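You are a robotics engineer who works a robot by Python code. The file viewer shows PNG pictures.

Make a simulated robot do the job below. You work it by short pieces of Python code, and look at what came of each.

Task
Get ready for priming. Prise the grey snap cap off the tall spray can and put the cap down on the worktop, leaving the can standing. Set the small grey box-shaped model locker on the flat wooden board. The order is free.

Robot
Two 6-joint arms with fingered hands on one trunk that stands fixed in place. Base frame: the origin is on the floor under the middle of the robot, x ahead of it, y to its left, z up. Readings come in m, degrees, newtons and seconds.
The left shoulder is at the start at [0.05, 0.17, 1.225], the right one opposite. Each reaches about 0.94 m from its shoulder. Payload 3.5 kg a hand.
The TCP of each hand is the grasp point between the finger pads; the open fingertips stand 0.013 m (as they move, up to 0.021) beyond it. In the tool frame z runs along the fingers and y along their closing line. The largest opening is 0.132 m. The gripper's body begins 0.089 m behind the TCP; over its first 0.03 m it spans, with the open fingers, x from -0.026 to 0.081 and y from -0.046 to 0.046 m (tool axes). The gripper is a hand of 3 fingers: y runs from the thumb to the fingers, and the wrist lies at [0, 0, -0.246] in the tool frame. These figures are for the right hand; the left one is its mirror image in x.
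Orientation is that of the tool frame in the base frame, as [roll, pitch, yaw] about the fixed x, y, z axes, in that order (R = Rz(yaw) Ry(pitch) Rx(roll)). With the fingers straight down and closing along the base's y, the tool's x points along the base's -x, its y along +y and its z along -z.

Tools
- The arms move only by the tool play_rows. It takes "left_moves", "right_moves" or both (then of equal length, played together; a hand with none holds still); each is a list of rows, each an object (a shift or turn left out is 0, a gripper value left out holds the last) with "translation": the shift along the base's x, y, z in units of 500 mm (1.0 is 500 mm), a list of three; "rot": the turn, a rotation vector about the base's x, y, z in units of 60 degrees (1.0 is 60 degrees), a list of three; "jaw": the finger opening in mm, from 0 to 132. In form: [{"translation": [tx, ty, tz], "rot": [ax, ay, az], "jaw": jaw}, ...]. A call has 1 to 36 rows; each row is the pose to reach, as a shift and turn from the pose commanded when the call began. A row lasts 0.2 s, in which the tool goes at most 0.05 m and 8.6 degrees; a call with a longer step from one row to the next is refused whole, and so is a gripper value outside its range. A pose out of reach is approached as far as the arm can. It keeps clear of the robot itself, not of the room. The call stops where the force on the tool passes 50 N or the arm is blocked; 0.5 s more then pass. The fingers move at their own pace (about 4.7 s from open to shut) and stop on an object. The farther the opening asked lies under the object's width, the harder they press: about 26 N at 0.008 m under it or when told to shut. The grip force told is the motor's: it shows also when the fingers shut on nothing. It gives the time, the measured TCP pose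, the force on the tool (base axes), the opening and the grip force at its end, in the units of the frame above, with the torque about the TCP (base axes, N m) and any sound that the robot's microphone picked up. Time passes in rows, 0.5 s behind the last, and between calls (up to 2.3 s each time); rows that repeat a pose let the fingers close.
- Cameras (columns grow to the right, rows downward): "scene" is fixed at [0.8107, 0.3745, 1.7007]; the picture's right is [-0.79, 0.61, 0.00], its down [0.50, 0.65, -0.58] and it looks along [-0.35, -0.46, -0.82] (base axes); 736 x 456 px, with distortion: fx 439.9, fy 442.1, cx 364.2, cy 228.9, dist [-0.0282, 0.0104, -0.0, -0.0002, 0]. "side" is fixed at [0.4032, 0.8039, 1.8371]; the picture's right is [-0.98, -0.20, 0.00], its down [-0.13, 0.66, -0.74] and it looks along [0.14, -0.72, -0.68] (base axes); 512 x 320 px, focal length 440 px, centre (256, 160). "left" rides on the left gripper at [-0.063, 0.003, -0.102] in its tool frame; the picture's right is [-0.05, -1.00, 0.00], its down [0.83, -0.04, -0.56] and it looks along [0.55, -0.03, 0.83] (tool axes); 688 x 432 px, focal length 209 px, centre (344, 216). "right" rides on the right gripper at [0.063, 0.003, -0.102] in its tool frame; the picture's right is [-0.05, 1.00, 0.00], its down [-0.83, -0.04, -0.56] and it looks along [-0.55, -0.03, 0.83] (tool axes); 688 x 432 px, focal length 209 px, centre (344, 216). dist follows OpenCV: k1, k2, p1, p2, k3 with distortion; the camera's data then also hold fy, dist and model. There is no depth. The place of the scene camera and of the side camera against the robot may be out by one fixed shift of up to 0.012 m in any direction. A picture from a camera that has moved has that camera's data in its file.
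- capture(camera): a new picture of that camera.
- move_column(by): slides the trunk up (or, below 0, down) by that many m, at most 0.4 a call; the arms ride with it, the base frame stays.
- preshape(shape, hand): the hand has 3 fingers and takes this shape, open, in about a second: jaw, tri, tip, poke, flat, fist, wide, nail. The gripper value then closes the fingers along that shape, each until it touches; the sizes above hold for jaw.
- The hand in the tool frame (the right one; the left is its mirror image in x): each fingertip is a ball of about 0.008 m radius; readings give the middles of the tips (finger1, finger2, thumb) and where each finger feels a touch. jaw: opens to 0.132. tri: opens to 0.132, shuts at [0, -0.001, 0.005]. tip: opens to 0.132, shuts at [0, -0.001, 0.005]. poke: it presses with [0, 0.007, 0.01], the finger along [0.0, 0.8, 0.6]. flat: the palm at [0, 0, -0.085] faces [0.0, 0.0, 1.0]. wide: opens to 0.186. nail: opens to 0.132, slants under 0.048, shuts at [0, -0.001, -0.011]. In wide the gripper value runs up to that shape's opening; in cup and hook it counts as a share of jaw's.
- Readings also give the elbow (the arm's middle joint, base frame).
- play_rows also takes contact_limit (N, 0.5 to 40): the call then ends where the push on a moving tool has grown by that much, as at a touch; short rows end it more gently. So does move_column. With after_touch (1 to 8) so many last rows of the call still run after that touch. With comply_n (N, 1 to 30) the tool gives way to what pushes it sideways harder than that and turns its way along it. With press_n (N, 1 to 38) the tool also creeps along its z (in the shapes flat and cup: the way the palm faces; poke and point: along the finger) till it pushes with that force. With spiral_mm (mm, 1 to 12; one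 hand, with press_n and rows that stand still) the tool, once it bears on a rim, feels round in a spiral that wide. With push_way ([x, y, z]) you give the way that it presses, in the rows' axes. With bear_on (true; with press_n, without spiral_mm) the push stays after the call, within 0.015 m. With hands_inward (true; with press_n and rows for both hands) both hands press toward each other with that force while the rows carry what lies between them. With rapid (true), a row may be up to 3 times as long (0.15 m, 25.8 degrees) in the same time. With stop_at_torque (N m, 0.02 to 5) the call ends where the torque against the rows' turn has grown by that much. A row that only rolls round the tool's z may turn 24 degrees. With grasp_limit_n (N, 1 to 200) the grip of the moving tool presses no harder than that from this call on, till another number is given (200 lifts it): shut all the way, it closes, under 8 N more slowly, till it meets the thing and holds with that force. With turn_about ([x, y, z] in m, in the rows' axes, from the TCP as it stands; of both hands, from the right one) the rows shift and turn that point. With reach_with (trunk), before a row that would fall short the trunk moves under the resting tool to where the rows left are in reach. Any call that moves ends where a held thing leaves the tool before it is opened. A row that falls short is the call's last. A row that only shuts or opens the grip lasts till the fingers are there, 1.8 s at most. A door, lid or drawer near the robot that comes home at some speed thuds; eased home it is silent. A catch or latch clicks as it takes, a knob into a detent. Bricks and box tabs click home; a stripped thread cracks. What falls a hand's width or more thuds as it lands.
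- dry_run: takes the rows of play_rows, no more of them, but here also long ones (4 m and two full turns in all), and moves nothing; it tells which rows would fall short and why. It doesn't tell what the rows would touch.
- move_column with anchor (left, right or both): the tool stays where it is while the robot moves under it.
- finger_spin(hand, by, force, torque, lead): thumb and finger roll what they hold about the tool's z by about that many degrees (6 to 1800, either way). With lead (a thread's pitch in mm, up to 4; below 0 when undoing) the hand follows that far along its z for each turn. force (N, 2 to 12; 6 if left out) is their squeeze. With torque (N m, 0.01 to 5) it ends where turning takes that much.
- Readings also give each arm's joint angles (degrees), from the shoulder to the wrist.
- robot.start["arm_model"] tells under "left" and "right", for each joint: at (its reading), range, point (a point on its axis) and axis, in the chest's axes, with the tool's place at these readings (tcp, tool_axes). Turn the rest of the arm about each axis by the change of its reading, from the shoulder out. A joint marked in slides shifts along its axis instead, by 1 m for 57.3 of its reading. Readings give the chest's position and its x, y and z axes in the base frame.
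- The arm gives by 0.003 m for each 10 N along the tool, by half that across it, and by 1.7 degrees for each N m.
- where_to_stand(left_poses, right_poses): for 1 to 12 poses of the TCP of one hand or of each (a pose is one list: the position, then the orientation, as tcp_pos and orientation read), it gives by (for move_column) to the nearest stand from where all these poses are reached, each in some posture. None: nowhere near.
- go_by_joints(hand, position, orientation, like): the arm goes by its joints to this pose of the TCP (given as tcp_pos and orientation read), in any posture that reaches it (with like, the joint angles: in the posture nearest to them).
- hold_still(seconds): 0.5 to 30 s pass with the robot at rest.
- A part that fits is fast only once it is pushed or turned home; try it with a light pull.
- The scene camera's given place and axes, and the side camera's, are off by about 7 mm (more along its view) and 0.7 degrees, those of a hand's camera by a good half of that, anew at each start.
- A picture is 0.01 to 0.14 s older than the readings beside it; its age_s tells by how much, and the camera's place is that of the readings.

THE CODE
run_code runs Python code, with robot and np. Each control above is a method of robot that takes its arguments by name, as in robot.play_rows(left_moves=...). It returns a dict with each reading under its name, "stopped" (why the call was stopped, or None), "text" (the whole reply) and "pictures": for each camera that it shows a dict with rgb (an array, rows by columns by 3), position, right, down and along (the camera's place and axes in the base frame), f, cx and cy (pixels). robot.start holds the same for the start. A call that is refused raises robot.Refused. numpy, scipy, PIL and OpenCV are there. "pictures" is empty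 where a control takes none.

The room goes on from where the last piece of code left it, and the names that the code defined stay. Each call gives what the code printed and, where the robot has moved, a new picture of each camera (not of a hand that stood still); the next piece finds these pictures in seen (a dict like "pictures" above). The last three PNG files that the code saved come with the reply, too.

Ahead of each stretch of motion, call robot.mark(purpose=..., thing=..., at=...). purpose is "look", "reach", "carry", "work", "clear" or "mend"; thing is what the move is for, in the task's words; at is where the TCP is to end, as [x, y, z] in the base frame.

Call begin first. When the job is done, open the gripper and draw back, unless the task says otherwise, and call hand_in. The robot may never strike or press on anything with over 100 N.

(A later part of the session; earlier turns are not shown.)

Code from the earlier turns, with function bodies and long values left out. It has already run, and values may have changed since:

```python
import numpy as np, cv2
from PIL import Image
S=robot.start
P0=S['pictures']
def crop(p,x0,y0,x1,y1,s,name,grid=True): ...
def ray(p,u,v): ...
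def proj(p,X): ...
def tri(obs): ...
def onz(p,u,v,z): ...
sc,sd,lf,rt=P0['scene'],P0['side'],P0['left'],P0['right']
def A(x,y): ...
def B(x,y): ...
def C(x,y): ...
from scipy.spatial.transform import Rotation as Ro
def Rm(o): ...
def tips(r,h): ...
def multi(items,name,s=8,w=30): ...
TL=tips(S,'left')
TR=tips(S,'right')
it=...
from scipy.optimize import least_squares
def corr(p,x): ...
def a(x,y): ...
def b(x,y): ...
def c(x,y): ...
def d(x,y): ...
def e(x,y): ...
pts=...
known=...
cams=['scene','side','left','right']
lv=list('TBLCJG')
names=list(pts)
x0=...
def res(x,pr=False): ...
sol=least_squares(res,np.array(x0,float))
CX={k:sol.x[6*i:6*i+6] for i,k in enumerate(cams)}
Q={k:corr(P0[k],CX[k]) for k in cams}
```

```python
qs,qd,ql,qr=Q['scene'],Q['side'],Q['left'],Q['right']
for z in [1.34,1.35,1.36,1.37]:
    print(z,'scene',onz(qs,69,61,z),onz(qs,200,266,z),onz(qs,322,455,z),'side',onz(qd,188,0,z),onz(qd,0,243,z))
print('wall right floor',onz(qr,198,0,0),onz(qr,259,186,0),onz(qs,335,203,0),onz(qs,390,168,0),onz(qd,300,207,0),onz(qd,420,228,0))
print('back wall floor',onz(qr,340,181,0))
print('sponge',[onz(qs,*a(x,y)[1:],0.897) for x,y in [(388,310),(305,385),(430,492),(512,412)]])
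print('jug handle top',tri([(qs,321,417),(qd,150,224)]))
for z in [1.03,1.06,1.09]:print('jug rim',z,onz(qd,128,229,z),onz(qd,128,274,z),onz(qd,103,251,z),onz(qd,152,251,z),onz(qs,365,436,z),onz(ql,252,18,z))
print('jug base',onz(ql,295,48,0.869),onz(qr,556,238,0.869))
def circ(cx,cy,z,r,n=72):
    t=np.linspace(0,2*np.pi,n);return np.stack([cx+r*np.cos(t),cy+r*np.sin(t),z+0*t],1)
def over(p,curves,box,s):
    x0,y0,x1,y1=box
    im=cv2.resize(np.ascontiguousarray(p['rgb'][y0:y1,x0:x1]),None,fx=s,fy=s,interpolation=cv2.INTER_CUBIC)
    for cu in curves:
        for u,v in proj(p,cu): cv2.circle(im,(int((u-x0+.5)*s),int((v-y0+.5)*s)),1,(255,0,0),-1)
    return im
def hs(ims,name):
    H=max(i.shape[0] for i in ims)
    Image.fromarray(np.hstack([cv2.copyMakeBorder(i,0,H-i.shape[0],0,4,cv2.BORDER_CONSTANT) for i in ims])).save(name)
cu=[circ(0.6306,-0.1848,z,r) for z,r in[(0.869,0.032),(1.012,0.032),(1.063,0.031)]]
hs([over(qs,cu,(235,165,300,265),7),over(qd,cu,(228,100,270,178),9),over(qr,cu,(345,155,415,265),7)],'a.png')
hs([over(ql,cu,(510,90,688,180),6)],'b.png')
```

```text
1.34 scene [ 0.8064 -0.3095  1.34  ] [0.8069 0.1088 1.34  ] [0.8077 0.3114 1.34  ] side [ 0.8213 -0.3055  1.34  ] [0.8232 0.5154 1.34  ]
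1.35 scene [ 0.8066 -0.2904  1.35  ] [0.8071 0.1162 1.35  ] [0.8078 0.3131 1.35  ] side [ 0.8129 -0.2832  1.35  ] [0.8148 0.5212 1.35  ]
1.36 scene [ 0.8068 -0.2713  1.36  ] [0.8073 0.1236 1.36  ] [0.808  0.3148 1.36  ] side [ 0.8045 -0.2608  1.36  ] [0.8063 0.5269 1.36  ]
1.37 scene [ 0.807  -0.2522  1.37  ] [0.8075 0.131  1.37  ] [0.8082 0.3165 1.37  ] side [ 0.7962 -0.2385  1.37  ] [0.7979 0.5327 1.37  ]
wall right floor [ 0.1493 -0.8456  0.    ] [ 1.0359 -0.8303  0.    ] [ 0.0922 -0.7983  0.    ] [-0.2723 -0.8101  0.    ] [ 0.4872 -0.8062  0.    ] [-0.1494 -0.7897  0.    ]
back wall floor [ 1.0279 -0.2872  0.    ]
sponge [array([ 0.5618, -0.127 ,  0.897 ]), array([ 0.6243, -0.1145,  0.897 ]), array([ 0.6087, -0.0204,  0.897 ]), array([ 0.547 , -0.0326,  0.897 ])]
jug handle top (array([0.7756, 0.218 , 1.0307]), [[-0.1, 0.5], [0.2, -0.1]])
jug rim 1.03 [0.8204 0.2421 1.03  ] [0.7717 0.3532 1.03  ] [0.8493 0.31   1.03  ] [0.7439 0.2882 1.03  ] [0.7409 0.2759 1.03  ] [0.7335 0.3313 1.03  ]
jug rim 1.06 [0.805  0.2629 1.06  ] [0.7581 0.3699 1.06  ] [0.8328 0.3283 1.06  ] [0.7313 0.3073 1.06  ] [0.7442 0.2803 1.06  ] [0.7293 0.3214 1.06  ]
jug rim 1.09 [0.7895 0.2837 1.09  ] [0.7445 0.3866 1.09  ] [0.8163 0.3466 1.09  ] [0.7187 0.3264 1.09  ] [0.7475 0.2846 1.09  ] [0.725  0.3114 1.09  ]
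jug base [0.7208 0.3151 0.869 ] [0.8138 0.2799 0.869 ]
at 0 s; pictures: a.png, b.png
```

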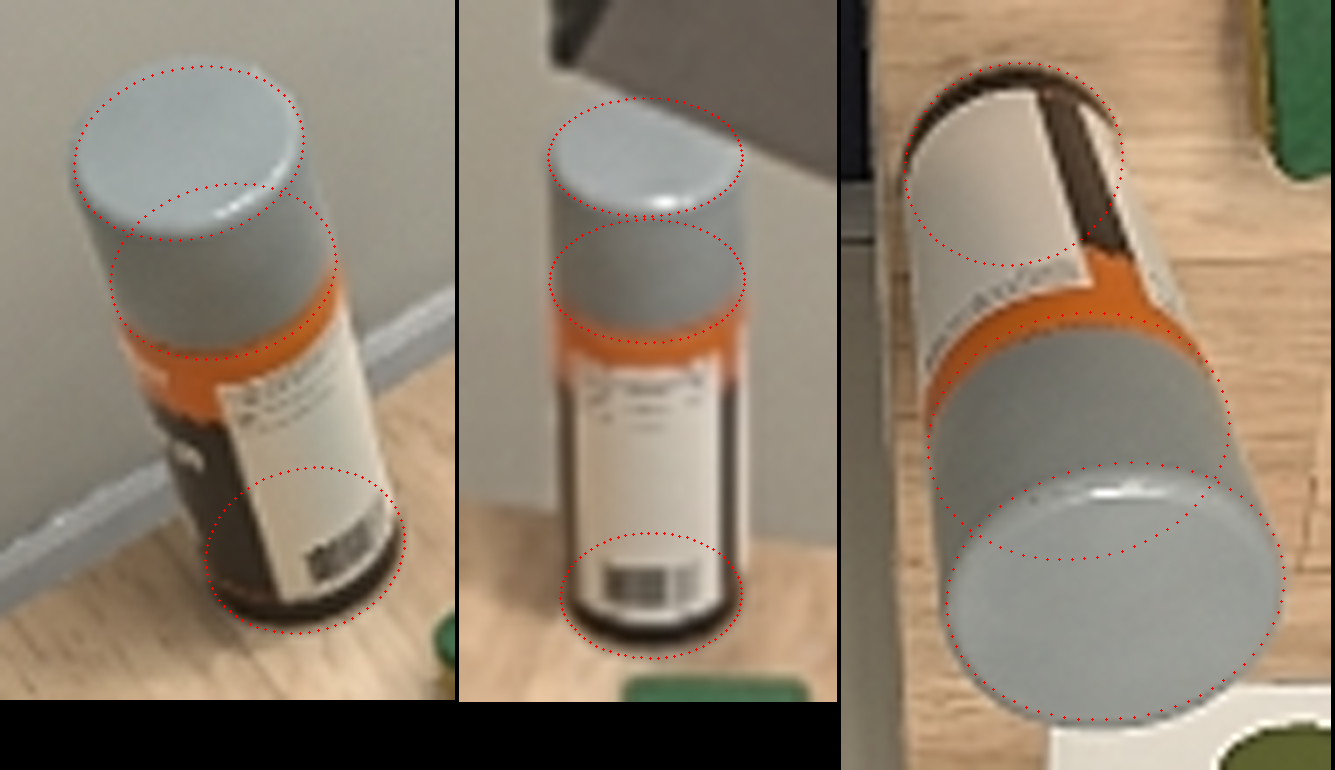

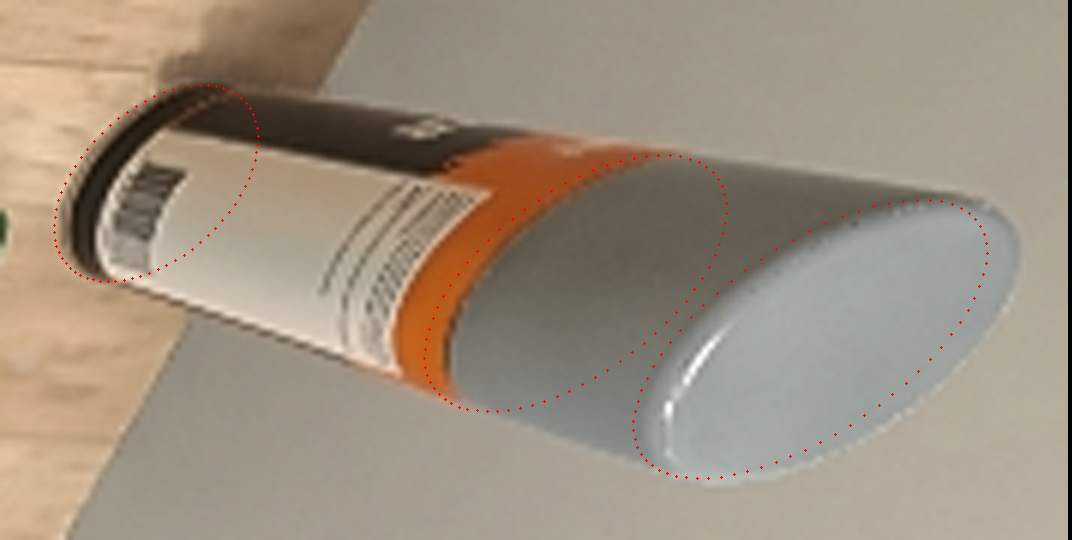

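```python
from scipy.spatial.transform import Slerp
from scipy.interpolate import BPoly
last=S
def pose(h,r=None):
    r=r or last; return np.array(r[h+'_tcp_pos']),Rm(r[h+'_orientation'])
def Rdir(yaw,tilt):
    # fingers tilted from straight down by tilt toward the heading yaw; closing line level
    return (Ro.from_euler('z',yaw,degrees=True)*Ro.from_euler('y',-tilt,degrees=True)).as_matrix()@np.diag([-1.,1,-1])
def eul(R): return Ro.from_matrix(R).as_euler('xyz',degrees=True).round(2).tolist()
def ease(n,a=0.25):
    t=np.linspace(0,1,2001);v=np.minimum(1,np.minimum(t,1-t)/a)+0.05;s=np.cumsum(v);s=(s-s[0])/(s[-1]-s[0])
    return np.interp(np.arange(1,n+1)/n,t,s)
def path(h,ctrl,R1=None,jaw=None,n=None,step=0.035,astep=6.5,start=None,rspan=(0,1)):
    p0,R0=start or pose(h)
    if R1 is None:R1=R0
    cp=np.array([p0]+[np.array(c_,float) for c_ in ctrl])
    cur=BPoly(cp[:,None,:],[0,1])(np.linspace(0,1,400))
    L=np.r_[0,np.cumsum(np.linalg.norm(np.diff(cur,axis=0),axis=1))]+np.linspace(0,1e-9,400)
    rv=Ro.from_matrix(R1@R0.T).as_rotvec(degrees=True)
    if n is None:n=int(max(3,np.ceil(1.33*max(L[-1]/step,np.linalg.norm(rv)/astep/(rspan[1]-rspan[0])))))
    rows=[]
    for s in ease(n):
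        p=np.array([np.interp(s*L[-1],L,cur[:,i]) for i in range(3)])
        sr=np.clip((s-rspan[0])/(rspan[1]-rspan[0]),0,1)
        row={'translation':((p-p0)/0.5).tolist(),'rot':(rv*sr/60).tolist()}
        if jaw is not None:row['jaw']=jaw
        rows.append(row)
    return rows
def play(**k):
    global last
    last=robot.play_rows(**k);print(last['text']);return last
LOCK=np.array([0.7473,0.0742]);BOARD=np.array([0.583,0.1135]);CAN=np.array([0.630,-0.1865])
RL=Rdir(-12.7,8)
rows=path('left',[[0.66,0.09,1.16],[0.732,0.077,1.03],[0.738,0.076,0.965]],RL,jaw=118)
print(len(rows),robot.dry_run(left_moves=rows)['text'])
print(robot.where_to_stand(left_poses=[[0.746,0.074,0.895]+eul(RL),[0.583,0.1135,0.91]+eul(RL),[0.635,-0.194,0.96]+eul(Rdir(-55,80)),[0.585,-0.12,0.98]+eul(Rdir(-55,80))],
 right_poses=[[0.63,-0.1865,1.045]+eul(Rdir(-55,0)),[0.63,-0.1865,1.13]+eul(Rdir(-55,0)),[0.715,-0.07,0.895]+eul(Rdir(-55,0)),[0.70,-0.09,1.1]+eul(Rdir(-55,0))])['text'])
def ony(p,u,v,y):
    o,d_=ray(p,u,v);return (o+d_*(y-o[1])/d_[1]).round(3)
print('box on hand',ony(qd,220.5,112,0.224),ony(qd,220.5,129,0.224),'cam',ony(qd,150,114,0.224),ony(qd,158,105,0.224),'wrist',ony(qd,166,55,0.224),ony(qd,189,27,0.224))
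```

```text
14 every row is in reach
left fingertips at the last pose, as now bent (base frame): [[0.767, 0.146, 0.963], [0.744, 0.151, 0.959], [0.723, 0.003, 0.962]]
by: None
box on hand [0.586 0.224 1.386] [0.588 0.224 1.349] cam [0.717 0.224 1.362] [0.698 0.224 1.384] wrist [0.669 0.224 1.485] [0.626 0.224 1.536]
at 0 s; pictures: scene, side
```

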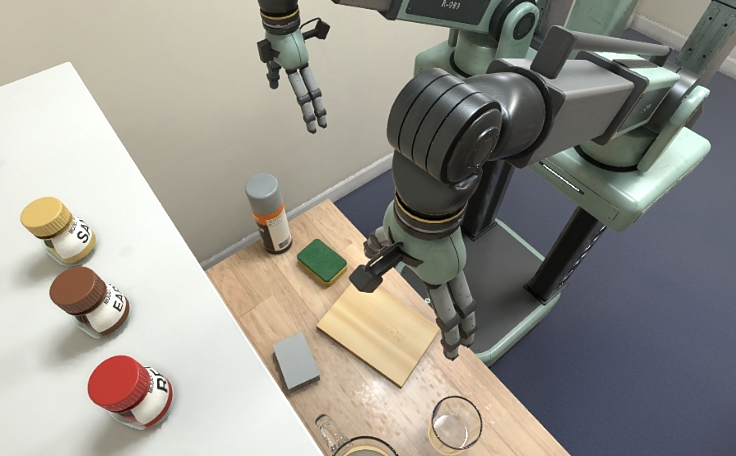

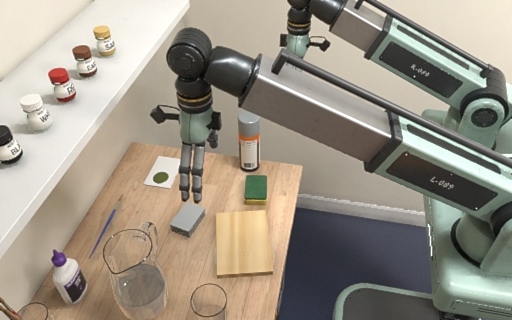

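```python
def row_to(h,p,R,start=None):
    p0,R0=start or pose(h)
    return {'translation':((np.array(p)-p0)/0.5).tolist(),'rot':(Ro.from_matrix(R@R0.T).as_rotvec(degrees=True)/60).tolist()}
for p,R in [([0.746,0.074,0.895],RL),([0.583,0.1135,0.91],RL),([0.635,-0.194,0.96],Rdir(-55,80)),([0.585,-0.12,0.98],Rdir(-55,80))]:
    print('L',p,robot.where_to_stand(left_poses=[p+eul(R)])['text'],robot.dry_run(left_moves=[row_to('left',p,R)])['text'])
for p in [[0.63,-0.1865,1.045],[0.63,-0.1865,1.13],[0.715,-0.07,0.895],[0.70,-0.09,1.1]]:
    R=Rdir(-55,0)
    print('R',p,robot.where_to_stand(right_poses=[p+eul(R)])['text'],robot.dry_run(right_moves=[row_to('right',p,R)])['text'])
print(robot.dry_run(left_moves=[row_to('left',[0.55,0.05,1.02],Rdir(-40,50)),row_to('left',[0.635,-0.194,0.96],Rdir(-55,80))],right_moves=[row_to('right',[0.63,-0.1865,1.13],Rdir(-55,0)),row_to('right',[0.63,-0.1865,1.045],Rdir(-55,0))])['text'])
```

```text
L [0.746, 0.074, 0.895] by: None every row is in reach
left fingertips at the last pose, as now bent (base frame): [[0.775, 0.144, 0.893], [0.752, 0.149, 0.889], [0.731, 0.001, 0.892]]
L [0.583, 0.1135, 0.91] by: 0.0 every row is in reach
left fingertips at the last pose, as now bent (base frame): [[0.612, 0.183, 0.908], [0.589, 0.189, 0.904], [0.568, 0.041, 0.907]]
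L [0.635, -0.194, 0.96] by: 0.0 every row is in reach
left fingertips at the last pose, as now bent (base frame): [[0.7, -0.157, 0.972], [0.698, -0.154, 0.948], [0.576, -0.24, 0.96]]
L [0.585, -0.12, 0.98] by: 0.0 left hand would fall short: row 1 (row 1: joint 3 at its end (1 is at the shoulder); short by 0.188 m and 41.0 degrees; another posture of the arm reaches the last pose; with reach_with the robot looks for a place from which the rows are in reach)
left fingertips at the last pose, as now bent (base frame): [[0.65, -0.083, 0.992], [0.648, -0.08, 0.968], [0.526, -0.166, 0.98]]
R [0.63, -0.1865, 1.045] by: 0.0 every row is in reach
right fingertips at the last pose, as now bent (base frame): [[0.684, -0.134, 1.04], [0.697, -0.154, 1.04], [0.568, -0.23, 1.041]]
R [0.63, -0.1865, 1.13] by: 0.0 every row is in reach
right fingertips at the last pose, as now bent (base frame): [[0.684, -0.134, 1.125], [0.697, -0.154, 1.125], [0.568, -0.23, 1.126]]
R [0.715, -0.07, 0.895] by: None every row is in reach
right fingertips at the last pose, as now bent (base frame): [[0.769, -0.018, 0.89], [0.782, -0.038, 0.89], [0.653, -0.113, 0.891]]
R [0.7, -0.09, 1.1] by: None every row is in reach
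right fingertips at the last pose, as now bent (base frame): [[0.754, -0.038, 1.095], [0.767, -0.058, 1.095], [0.638, -0.133, 1.096]]
left hand would fall short: row 1, 2 (row 1: joint 3 at its end (1 is at the shoulder); short by 0.104 m and 22.0 degrees; another posture of the arm reaches the last pose; with reach_with the robot looks for a place from which the rows are in reach)
left fingertips at the last pose, as now bent (base frame): [[0.7, -0.157, 0.972], [0.698, -0.154, 0.948], [0.576, -0.24, 0.96]]
right fingertips at the last pose, as now bent (base frame): [[0.684, -0.134, 1.04], [0.697, -0.154, 1.04], [0.568, -0.23, 1.041]]
at 0 s; pictures: scene, side
```

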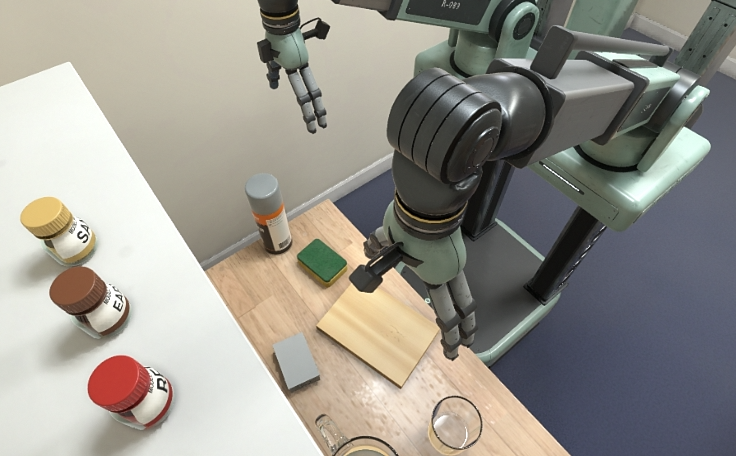

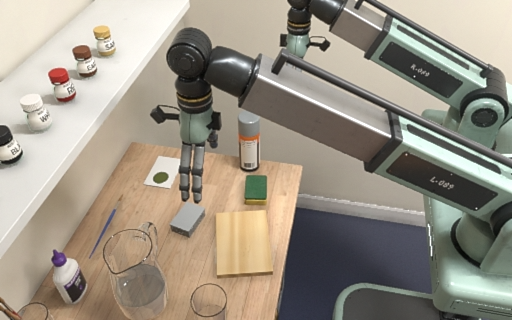

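```python
robot.mark(purpose='reach',thing='small grey model locker',at=[0.746,0.074,0.896])
play(left_moves=rows)
```

```text
time_s: 4.0
left_tcp_pos: [0.7383, 0.0769, 0.9662]
left_orientation: [-180.0, 8.0, 167.2]
left_force: [-0.4, 0.4, -0.8]
left_moment: [-0.02, 0.0, 0.01]
left_grip_width: 0.1171
left_grip_force: 0.1
left_shape: jaw
left_fingertips: [[-0.0123, 0.0671, 0.0052], [0.0122, 0.0669, 0.005], [0.0, -0.0679, 0.0035]]
left_joint angles: [-7.5, 88.8, 0.0, 13.7, 0.8, -80.7, 84.6]
left_elbow: [0.6017, 0.0959, 1.214]
right_tcp_pos: [0.5123, -0.2296, 1.1716]
right_orientation: [-180.0, 0.1, -180.0]
right_force: [0.4, -0.5, -0.3]
right_moment: [0.02, 0.01, -0.03]
right_grip_width: 0.1317
right_grip_force: 0.1
right_shape: jaw
right_fingertips: [[0.0126, 0.0735, 0.005], [-0.0119, 0.0736, 0.0051], [-0.0002, -0.0752, 0.0039]]
right_joint angles: [7.3, 112.5, 0.0, 4.8, 0.0, -112.4, -97.3]
right_elbow: [0.4217, -0.2195, 1.378]
left joints allow a turn about the tool's z of: [250.0, -80.0]
trunk travel left (down, up): [-0.71, 0.0]
chest position: [0.001, 0.0006, 1.2237]
chest axes: [[1.0, 0.0, -0.0003], [0.0, 1.0, 0.0002], [0.0003, -0.0002, 1.0]]
at 4 s; pictures: scene, left, side
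```

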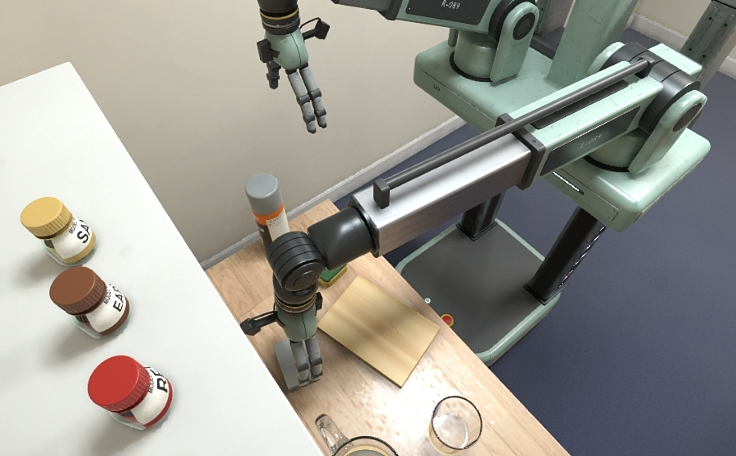

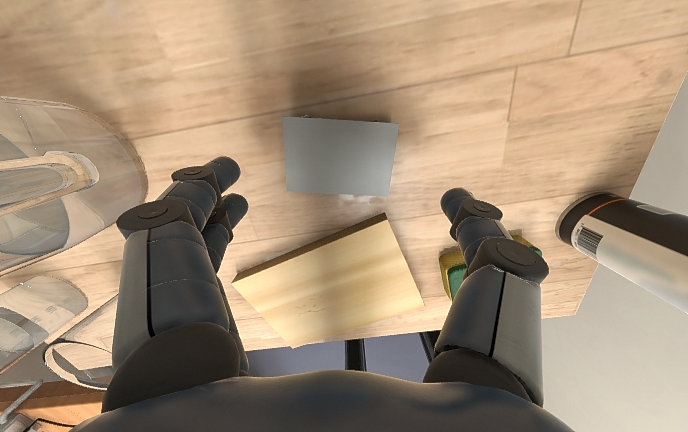

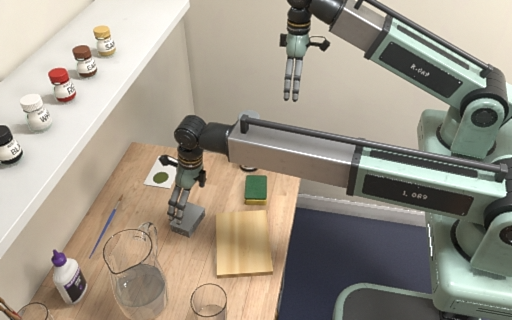

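```python
P1=dict(seen);r1=last
def hcorr(h,p,r):
    D=Rm(r[h+'_orientation'])@Rm(S[h+'_orientation']).T
    return corr(p,np.r_[D@CX[h][:3],D@CX[h][3:]])
q1=hcorr('left',P1['left'],r1)
crop(q1,220,90,440,360,5,'a.png')
crop(P1['scene'],260,255,460,405,5,'b.png')
for n,uv in [('l1',(389,196)),('l2',(399,123.5)),('l3',(283,117)),('l4',(287,191.5))]:
    print(n,onz(q1,*uv,0.8985),tri([(q1,*uv),(ql,*pts[n][1][2][1:])]))
```

```text
l1 [0.7077 0.0366 0.8985] (array([0.7085, 0.0371, 0.8998]), [[-0.4, -0.2], [0.2, 0.1]])
l2 [0.7668 0.0248 0.8985] (array([0.7665, 0.0246, 0.9003]), [[0.8, 0.5], [-0.3, -0.4]])
l3 [0.7858 0.1127 0.8985] (array([0.7858, 0.1122, 0.9005]), [[0.0, 0.0], [0.0, -0.0]])
l4 [0.727  0.1265 0.8985] (array([0.7277, 0.1255, 0.901 ]), [[0.2, 0.1], [-0.0, -0.1]])
at 4 s; pictures: a.png, b.png
```

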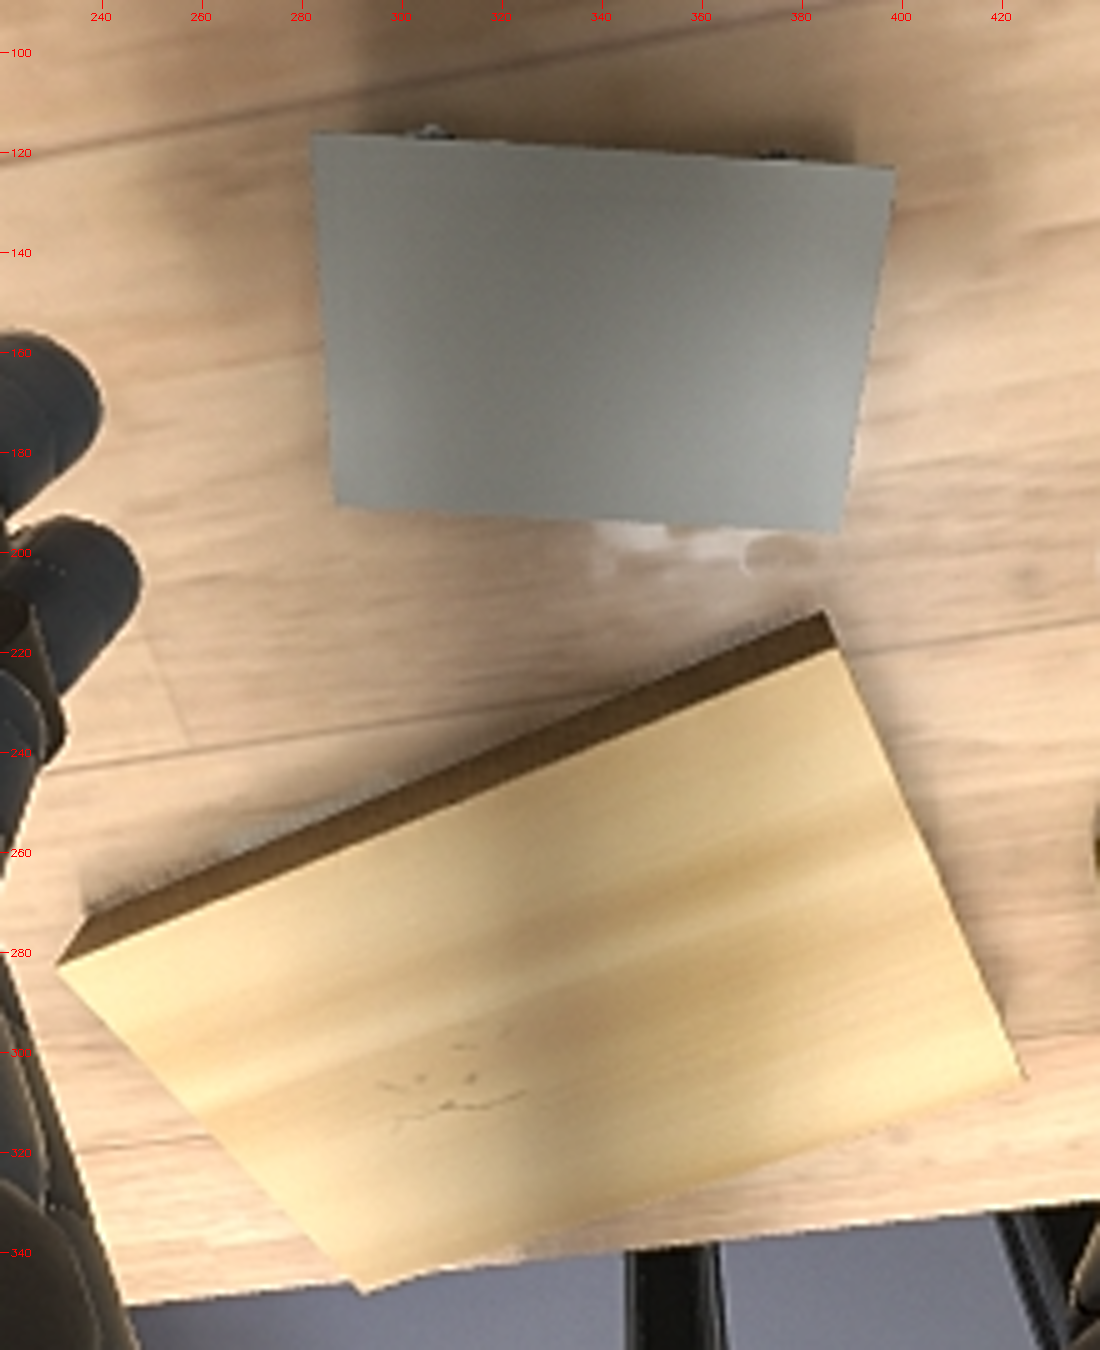

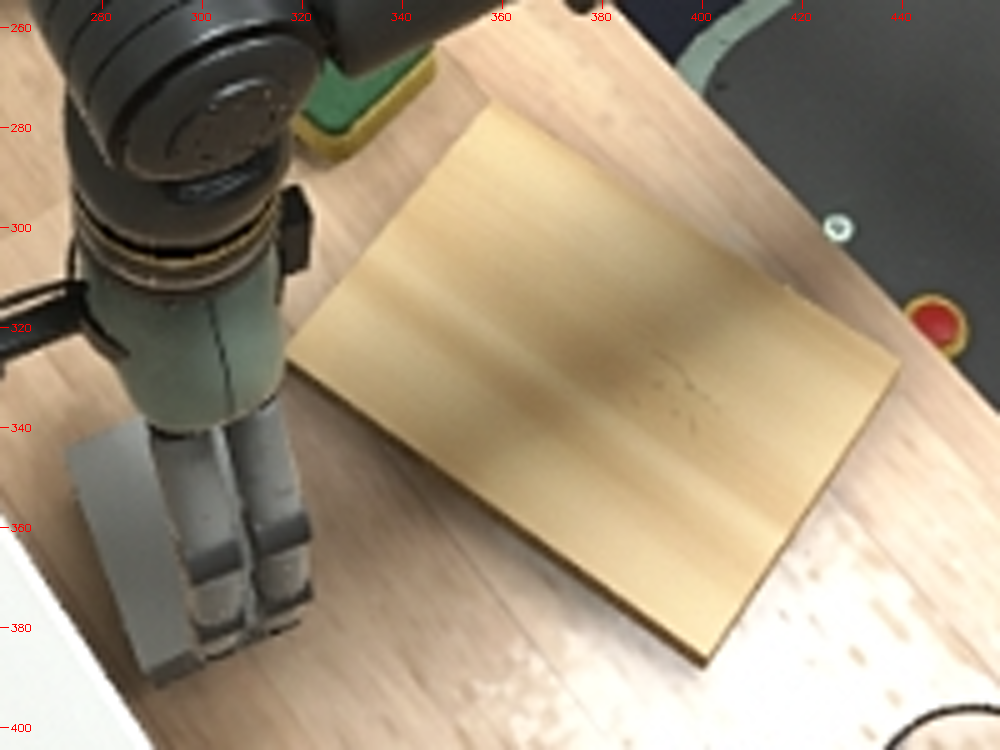

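```python
robot.mark(purpose='reach',thing='small grey model locker',at=[0.7465,0.075,0.891])
rows=path('left',[[0.7465,0.075,0.891]],RL,n=5)
rows+= [dict(rows[-1],jaw=78)]
play(left_moves=rows,grasp_limit_n=10)
```

```text
time_s: 6.8
left_tcp_pos: [0.7456, 0.0738, 0.8909]
left_orientation: [-180.0, 8.0, 167.2]
left_force: [-0.2, -0.2, 0.4]
left_moment: [0.07, -0.03, 0.02]
left_grip_width: 0.0816
left_grip_force: 9.8
left_shape: jaw
left_fingertips: [[-0.0117, 0.0467, 0.0046], [0.0116, 0.0468, 0.0048], [-0.0001, -0.0513, 0.0054]]
left_touch: [[-0.012, 0.0412, 0.0055], [0.011, 0.0406, 0.0053], [-0.0004, -0.0474, -0.0064]]
left_joint angles: [-7.6, 82.4, 0.0, 14.6, 0.7, -74.3, 84.6]
left_elbow: [0.6123, 0.0943, 1.1503]
right_tcp_pos: [0.5123, -0.2296, 1.1716]
right_orientation: [-180.0, 0.1, -180.0]
right_force: [0.2, -0.7, 0.1]
right_moment: [0.01, 0.0, 0.0]
right_grip_width: 0.1317
right_grip_force: 0.1
right_shape: jaw
right_fingertips: [[0.0126, 0.0735, 0.005], [-0.0119, 0.0736, 0.0051], [-0.0002, -0.0752, 0.0039]]
right_joint angles: [7.3, 112.5, 0.0, 4.8, 0.0, -112.4, -97.3]
right_elbow: [0.4217, -0.2195, 1.378]
left joints allow a turn about the tool's z of: [250.0, -80.0]
trunk travel left (down, up): [-0.71, 0.0]
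chest position: [0.001, 0.0006, 1.2237]
chest axes: [[1.0, 0.0, -0.0003], [0.0, 1.0, 0.0002], [0.0003, -0.0002, 1.0]]
at 7 s; pictures: scene, left, side
```

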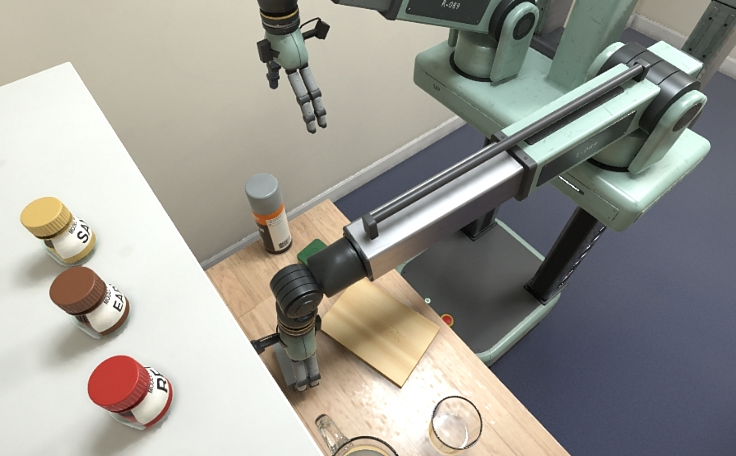

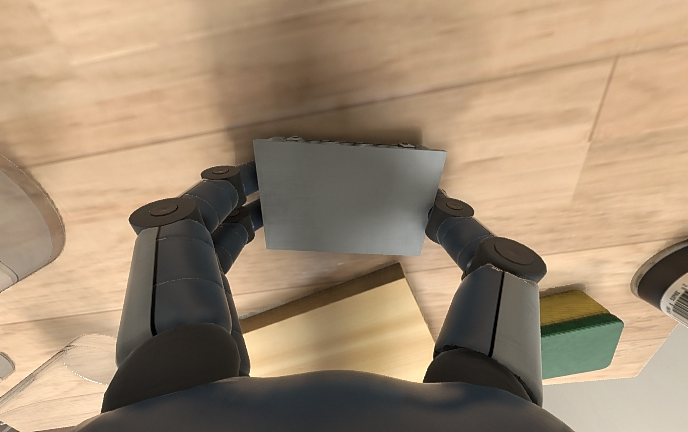

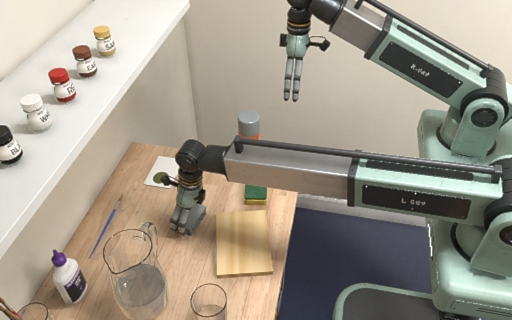

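```python
P2=dict(seen);r2=last
robot.mark(purpose='carry',thing='small grey model locker',at=[0.583,0.1135,0.906])
rows=path('left',[[0.745,0.074,0.985],[0.583,0.1135,0.995],[0.583,0.1135,0.917]],RL,step=0.028)
play(left_moves=rows)
```

```text
time_s: 9.6
left_tcp_pos: [0.5857, 0.1152, 0.9166]
left_orientation: [-180.0, 8.0, 167.2]
left_force: [-0.1, 0.4, -1.9]
left_moment: [0.01, 0.02, 0.0]
left_grip_width: 0.0806
left_grip_force: 9.2
left_shape: jaw
left_fingertips: [[-0.0127, 0.047, 0.0064], [0.0119, 0.0472, 0.006], [-0.0001, -0.0513, 0.0054]]
left_touch: [[-0.0124, 0.0407, 0.0055], [0.0103, 0.0415, 0.0047], [-0.0011, -0.0469, -0.0062]]
left_joint angles: [-5.4, 82.9, 0.0, 5.0, 1.1, -74.8, 82.4]
left_elbow: [0.4488, 0.1308, 1.1756]
right_tcp_pos: [0.5122, -0.2295, 1.1717]
right_orientation: [-180.0, 0.1, -180.0]
right_force: [0.7, -0.7, 1.1]
right_moment: [-0.01, -0.02, -0.02]
right_grip_width: 0.1317
right_grip_force: 0.1
right_shape: jaw
right_fingertips: [[0.0126, 0.0735, 0.005], [-0.0119, 0.0736, 0.0051], [-0.0002, -0.0752, 0.0039]]
right_joint angles: [7.3, 112.5, 0.0, 4.8, 0.0, -112.4, -97.3]
right_elbow: [0.4217, -0.2195, 1.378]
left joints allow a turn about the tool's z of: [250.0, -90.0]
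trunk travel left (down, up): [-0.71, 0.0]
chest position: [0.001, 0.0007, 1.2237]
chest axes: [[1.0, 0.0, -0.0002], [0.0, 1.0, 0.0001], [0.0002, -0.0001, 1.0]]
at 10 s; pictures: scene, left, side
```

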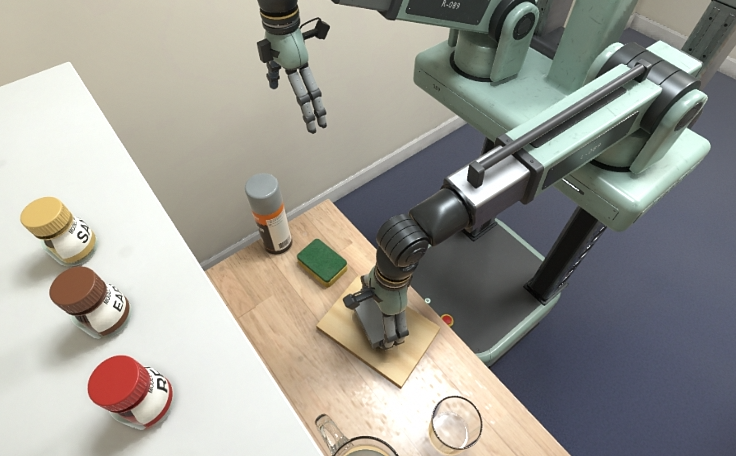

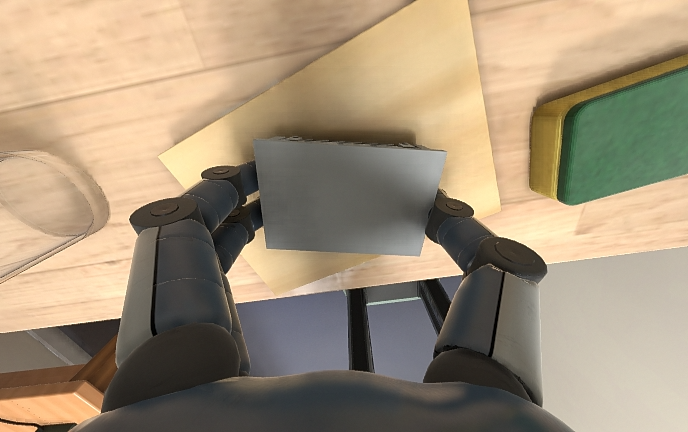

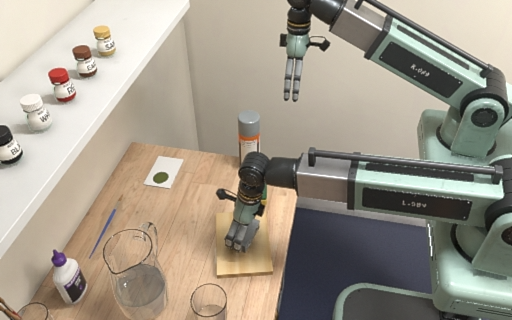

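```python
robot.mark(purpose='carry',thing='small grey model locker',at=[0.585,0.115,0.906])
rows=[{'translation':[0,0,-dz/0.5]} for dz in [0.004,0.007,0.009,0.0105,0.012,0.013,0.014]]
play(left_moves=rows,contact_limit=3)
```

```text
time_s: 11.2
left_tcp_pos: [0.5835, 0.1133, 0.9082]
left_orientation: [179.8, 8.2, 167.2]
left_force: [0.5, -0.1, 0.3]
left_moment: [0.09, -0.02, 0.02]
left_grip_width: 0.0805
left_grip_force: 9.2
left_shape: jaw
left_fingertips: [[-0.0127, 0.047, 0.0064], [0.0119, 0.0472, 0.006], [0.0011, -0.0523, 0.0042]]
left_touch: [[-0.0116, 0.0414, 0.0059], [0.0128, 0.0407, 0.0063], [0.0006, -0.0469, -0.0073]]
left_joint angles: [-5.5, 81.9, 0.0, 5.0, 0.9, -73.9, 82.5]
left_elbow: [0.4511, 0.1287, 1.1685]
right_tcp_pos: [0.512, -0.2295, 1.1716]
right_orientation: [-180.0, 0.1, -180.0]
right_force: [0.4, -0.3, 0.5]
right_moment: [0.0, -0.01, -0.01]
right_grip_width: 0.1317
right_grip_force: 0.0
right_shape: jaw
right_fingertips: [[0.0126, 0.0735, 0.005], [-0.0119, 0.0736, 0.0051], [-0.0002, -0.0752, 0.0039]]
right_joint angles: [7.3, 112.5, 0.0, 4.8, 0.0, -112.4, -97.3]
right_elbow: [0.4217, -0.2195, 1.378]
left joints allow a turn about the tool's z of: [250.0, -90.0]
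trunk travel left (down, up): [-0.71, 0.0]
chest position: [0.0008, 0.0007, 1.2237]
chest axes: [[1.0, 0.0, -0.0001], [0.0, 1.0, 0.0001], [0.0001, -0.0001, 1.0]]
stopped in row 5 (left hand): the force on the tool changed by as much as was asked; the commanded pose now lies on the row's line, as far along as the tool got
at 11 s; pictures: scene, left, side
```

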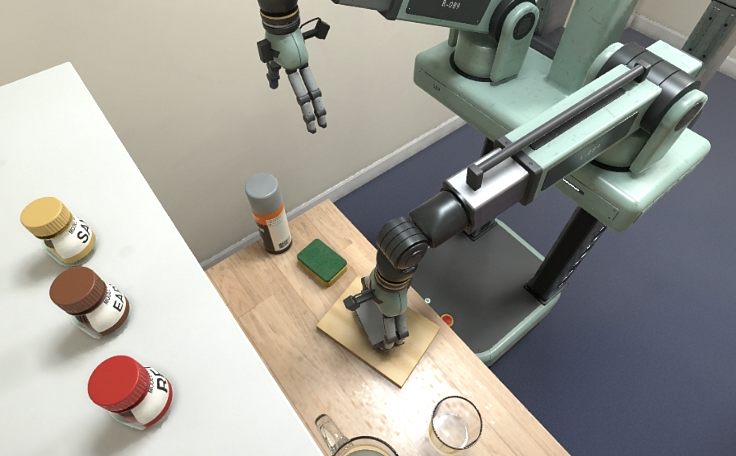

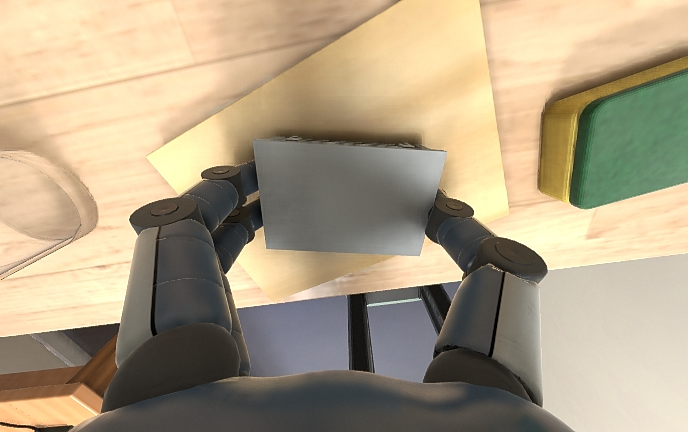

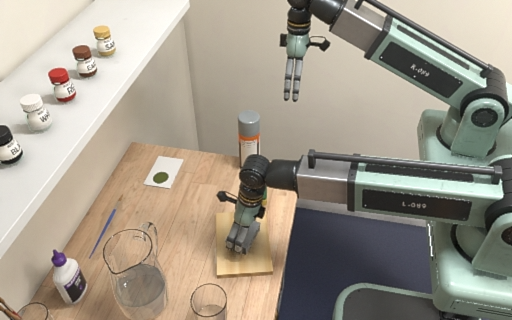

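```python
P3=dict(seen);r3=last
RLc=Rdir(-62,78);RRc=Rdir(-58,0)
app=RLc[:,2]
GL=np.r_[CAN,0.968]+0.006*app
preL=GL-0.075*app
print(GL,preL)
p0,R0=pose('left')
rowsL=path('left',[[0.583,0.113,1.03],preL-0.10*app+[0.03,0,0.02],preL],RLc,jaw=112,rspan=(0.1,0.95),astep=7)
rowsR=path('right',[[0.60,-0.195,1.17],[CAN[0],CAN[1],1.105]],RRc,jaw=96,n=len(rowsL))
def apply(h,row,start=None):
    p0,R0=start or pose(h)
    return p0+0.5*np.array(row.get('translation',[0,0,0])),Ro.from_rotvec(60*np.array(row.get('rot',[0,0,0])),degrees=True).as_matrix()@R0
for r in rowsL:
    p,R=apply('left',r);w=p-0.246*R[:,2]
    print(p.round(3),w.round(3),np.linalg.norm(w-[0.05,0.17,1.225]).round(3))
print(robot.dry_run(left_moves=rowsL,right_moves=rowsR)['text'])
```

```text
[ 0.63275527 -0.19168192  0.96675253] [ 0.59831434 -0.12690794  0.98234591]
[0.583 0.113 0.911] [0.549 0.12  1.155] 0.506
[0.583 0.113 0.919] [0.549 0.12  1.162] 0.505
[0.583 0.111 0.93 ] [0.549 0.118 1.173] 0.504
[0.583 0.107 0.945] [0.542 0.121 1.187] 0.496
[0.583 0.099 0.963] [0.525 0.129 1.2  ] 0.478
[0.583 0.086 0.979] [0.509 0.134 1.208] 0.46
[0.584 0.069 0.991] [0.494 0.136 1.21 ] 0.446
[0.584 0.05  1.   ] [0.482 0.136 1.207] 0.434
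[0.585 0.03  1.005] [0.473 0.135 1.198] 0.425
[0.585 0.009 1.008] [0.466 0.133 1.184] 0.419
[ 0.586 -0.012  1.009] [0.461 0.13  1.166] 0.417
[ 0.588 -0.032  1.008] [0.46  0.126 1.146] 0.42
[ 0.589 -0.053  1.005] [0.461 0.121 1.122] 0.427
[ 0.591 -0.074  1.001] [0.465 0.115 1.097] 0.438
[ 0.593 -0.092  0.996] [0.472 0.108 1.071] 0.454
[ 0.595 -0.107  0.991] [0.479 0.102 1.049] 0.469
[ 0.597 -0.118  0.987] [0.484 0.095 1.038] 0.478
[ 0.598 -0.124  0.984] [0.485 0.088 1.035] 0.482
[ 0.598 -0.127  0.982] [0.485 0.086 1.033] 0.483
left hand would fall short: row 11, 12 (row 11: joint 3 at its end (1 is at the shoulder); short by 0.021 m and 7.0 degrees; another posture of the arm reaches the last pose; with reach_with the robot looks for a place from which the rows are in reach)
left fingertips at the last pose, as now bent (base frame): [[0.645, -0.111, 0.993], [0.642, -0.107, 0.969], [0.555, -0.154, 0.982]]
right fingertips at the last pose, as now bent (base frame): [[0.686, -0.137, 1.1], [0.699, -0.157, 1.1], [0.566, -0.226, 1.101]]
at 11 s; pictures: scene, side
```

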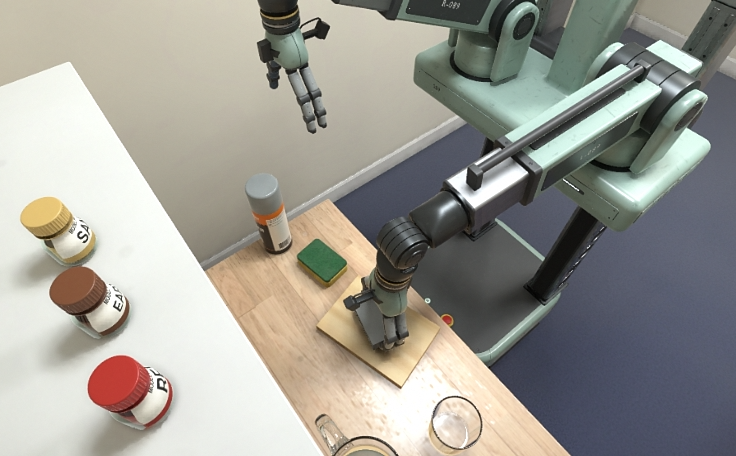

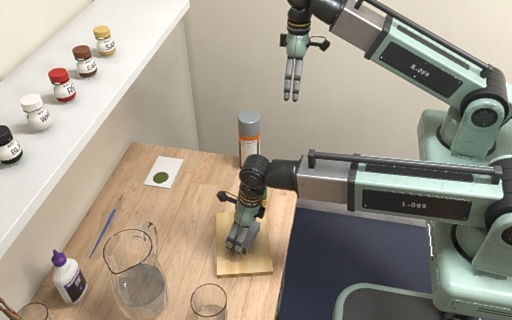

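```python
rowsL=path('left',[[0.583,0.113,1.02],[0.655,0.02,1.01],preL-0.07*app+[0.025,0,0.01],preL],RLc,jaw=112,rspan=(0.1,0.97),astep=7)
rowsR=path('right',[[0.60,-0.195,1.17],[CAN[0],CAN[1],1.105]],RRc,jaw=96,n=len(rowsL))
ds=[]
for r in rowsL:
    p,R=apply('left',r);w=p-0.246*R[:,2];ds.append(np.linalg.norm(w-[0.05,0.17,1.225]))
print(min(ds))
t=robot.dry_run(left_moves=rowsL,right_moves=rowsR)['text'];print(t)
if 'every row is in reach' in t and 'short' not in t and min(ds)>0.43:
    robot.mark(purpose='clear',thing='small grey model locker',at=list(last['left_tcp_pos']))
    r_=robot.play_rows(left_moves=[{'jaw':112}]);print(r_['left_grip_width'],r_['stopped'])
    robot.mark(purpose='reach',thing='tall spray can and its grey snap cap',at=preL.round(4).tolist())
    play(left_moves=rowsL,right_moves=rowsR)
```

```text
0.44288622017155715
every row is in reach
left fingertips at the last pose, as now bent (base frame): [[0.645, -0.111, 0.993], [0.642, -0.107, 0.969], [0.555, -0.154, 0.982]]
right fingertips at the last pose, as now bent (base frame): [[0.686, -0.137, 1.1], [0.699, -0.157, 1.1], [0.566, -0.226, 1.101]]
0.1131 None
time_s: 17.1
left_tcp_pos: [0.5991, -0.1254, 0.9823]
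left_orientation: [-178.9, 77.6, 119.1]
left_force: [-0.2, 0.1, 0.4]
left_moment: [-0.02, -0.01, 0.01]
left_grip_width: 0.1129
left_grip_force: 0.1
left_shape: jaw
left_fingertips: [[-0.0118, 0.0629, 0.0056], [0.0121, 0.0648, 0.0058], [-0.0002, -0.0657, 0.0032]]
left_joint angles: [-10.8, 67.0, 0.0, 3.6, 93.1, -49.7, -19.5]
left_elbow: [0.3966, 0.1037, 1.077]
right_tcp_pos: [0.63, -0.1875, 1.1028]
right_orientation: [-179.8, 0.0, 122.1]
right_force: [-0.2, 0.2, 0.1]
right_moment: [0.02, 0.02, 0.0]
right_grip_width: 0.0931
right_grip_force: 0.0
right_shape: jaw
right_fingertips: [[0.0117, 0.0557, 0.0049], [-0.0119, 0.0555, 0.0045], [-0.0004, -0.057, 0.0039]]
right_joint angles: [1.7, 102.3, 0.0, 10.0, 0.0, -102.4, -33.8]
right_elbow: [0.5333, -0.185, 1.332]
left joints allow a turn about the tool's z of: [150.0, -190.0]
right joints allow a turn about the tool's z of: [200.0, -130.0]
trunk travel left (down, up): [-0.71, 0.0]
chest position: [0.0009, 0.0006, 1.2237]
chest axes: [[1.0, 0.0, -0.0002], [0.0, 1.0, 0.0002], [0.0002, -0.0002, 1.0]]
at 17 s; pictures: scene, right, left, side
```

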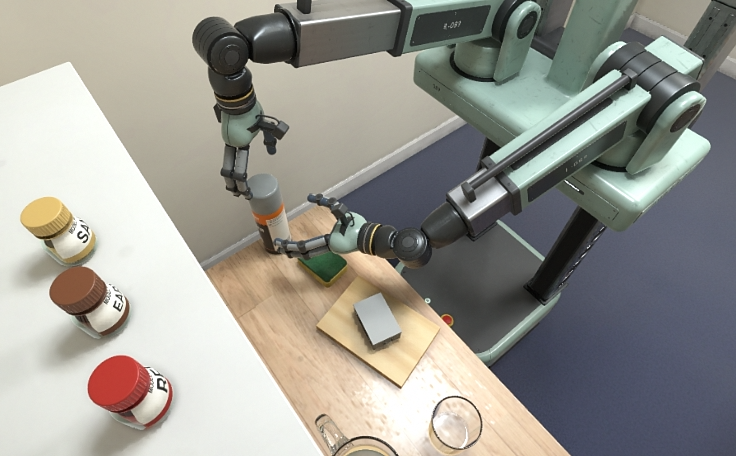

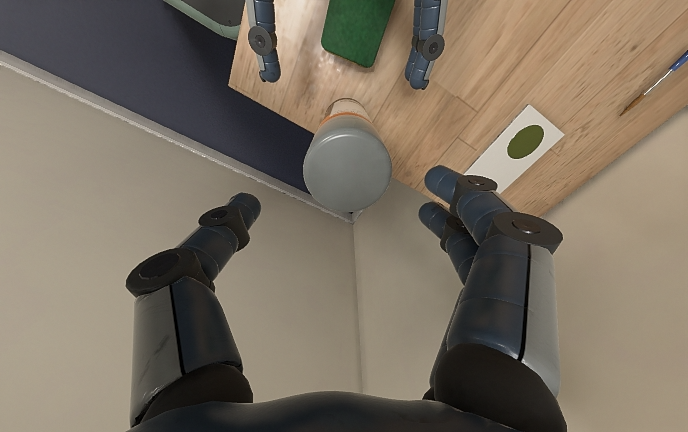

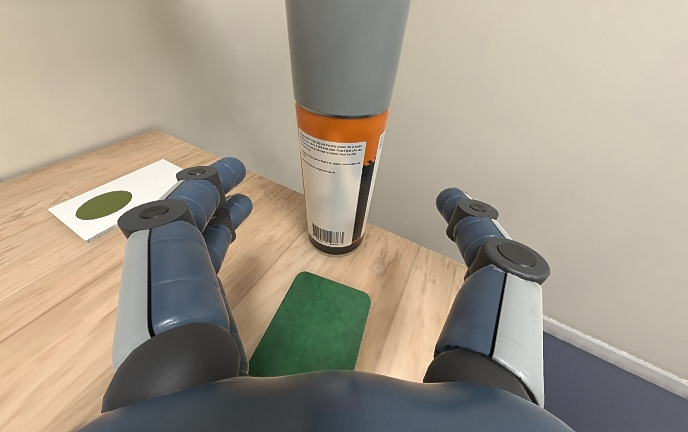

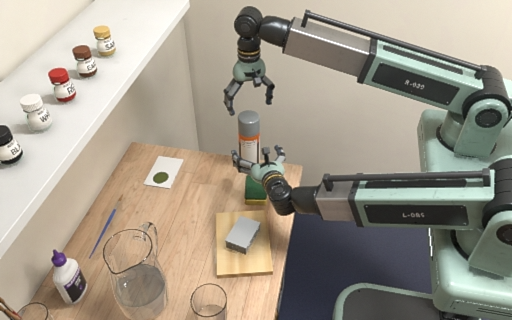

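```python
P4=dict(seen);r4=last
q4l=hcorr('left',P4['left'],r4);q4r=hcorr('right',P4['right'],r4)
cu=[circ(*CAN,z,r) for z,r in[(0.871,0.032),(1.017,0.0325),(1.066,0.0315)]]
hs([over(q4l,cu,(270,0,425,270),4),over(q4r,cu,(290,85,405,225),6)],'a.png')
crop(P4['scene'],200,90,460,400,4,'b.png')
```

```text
at 17 s; pictures: a.png, b.png
```

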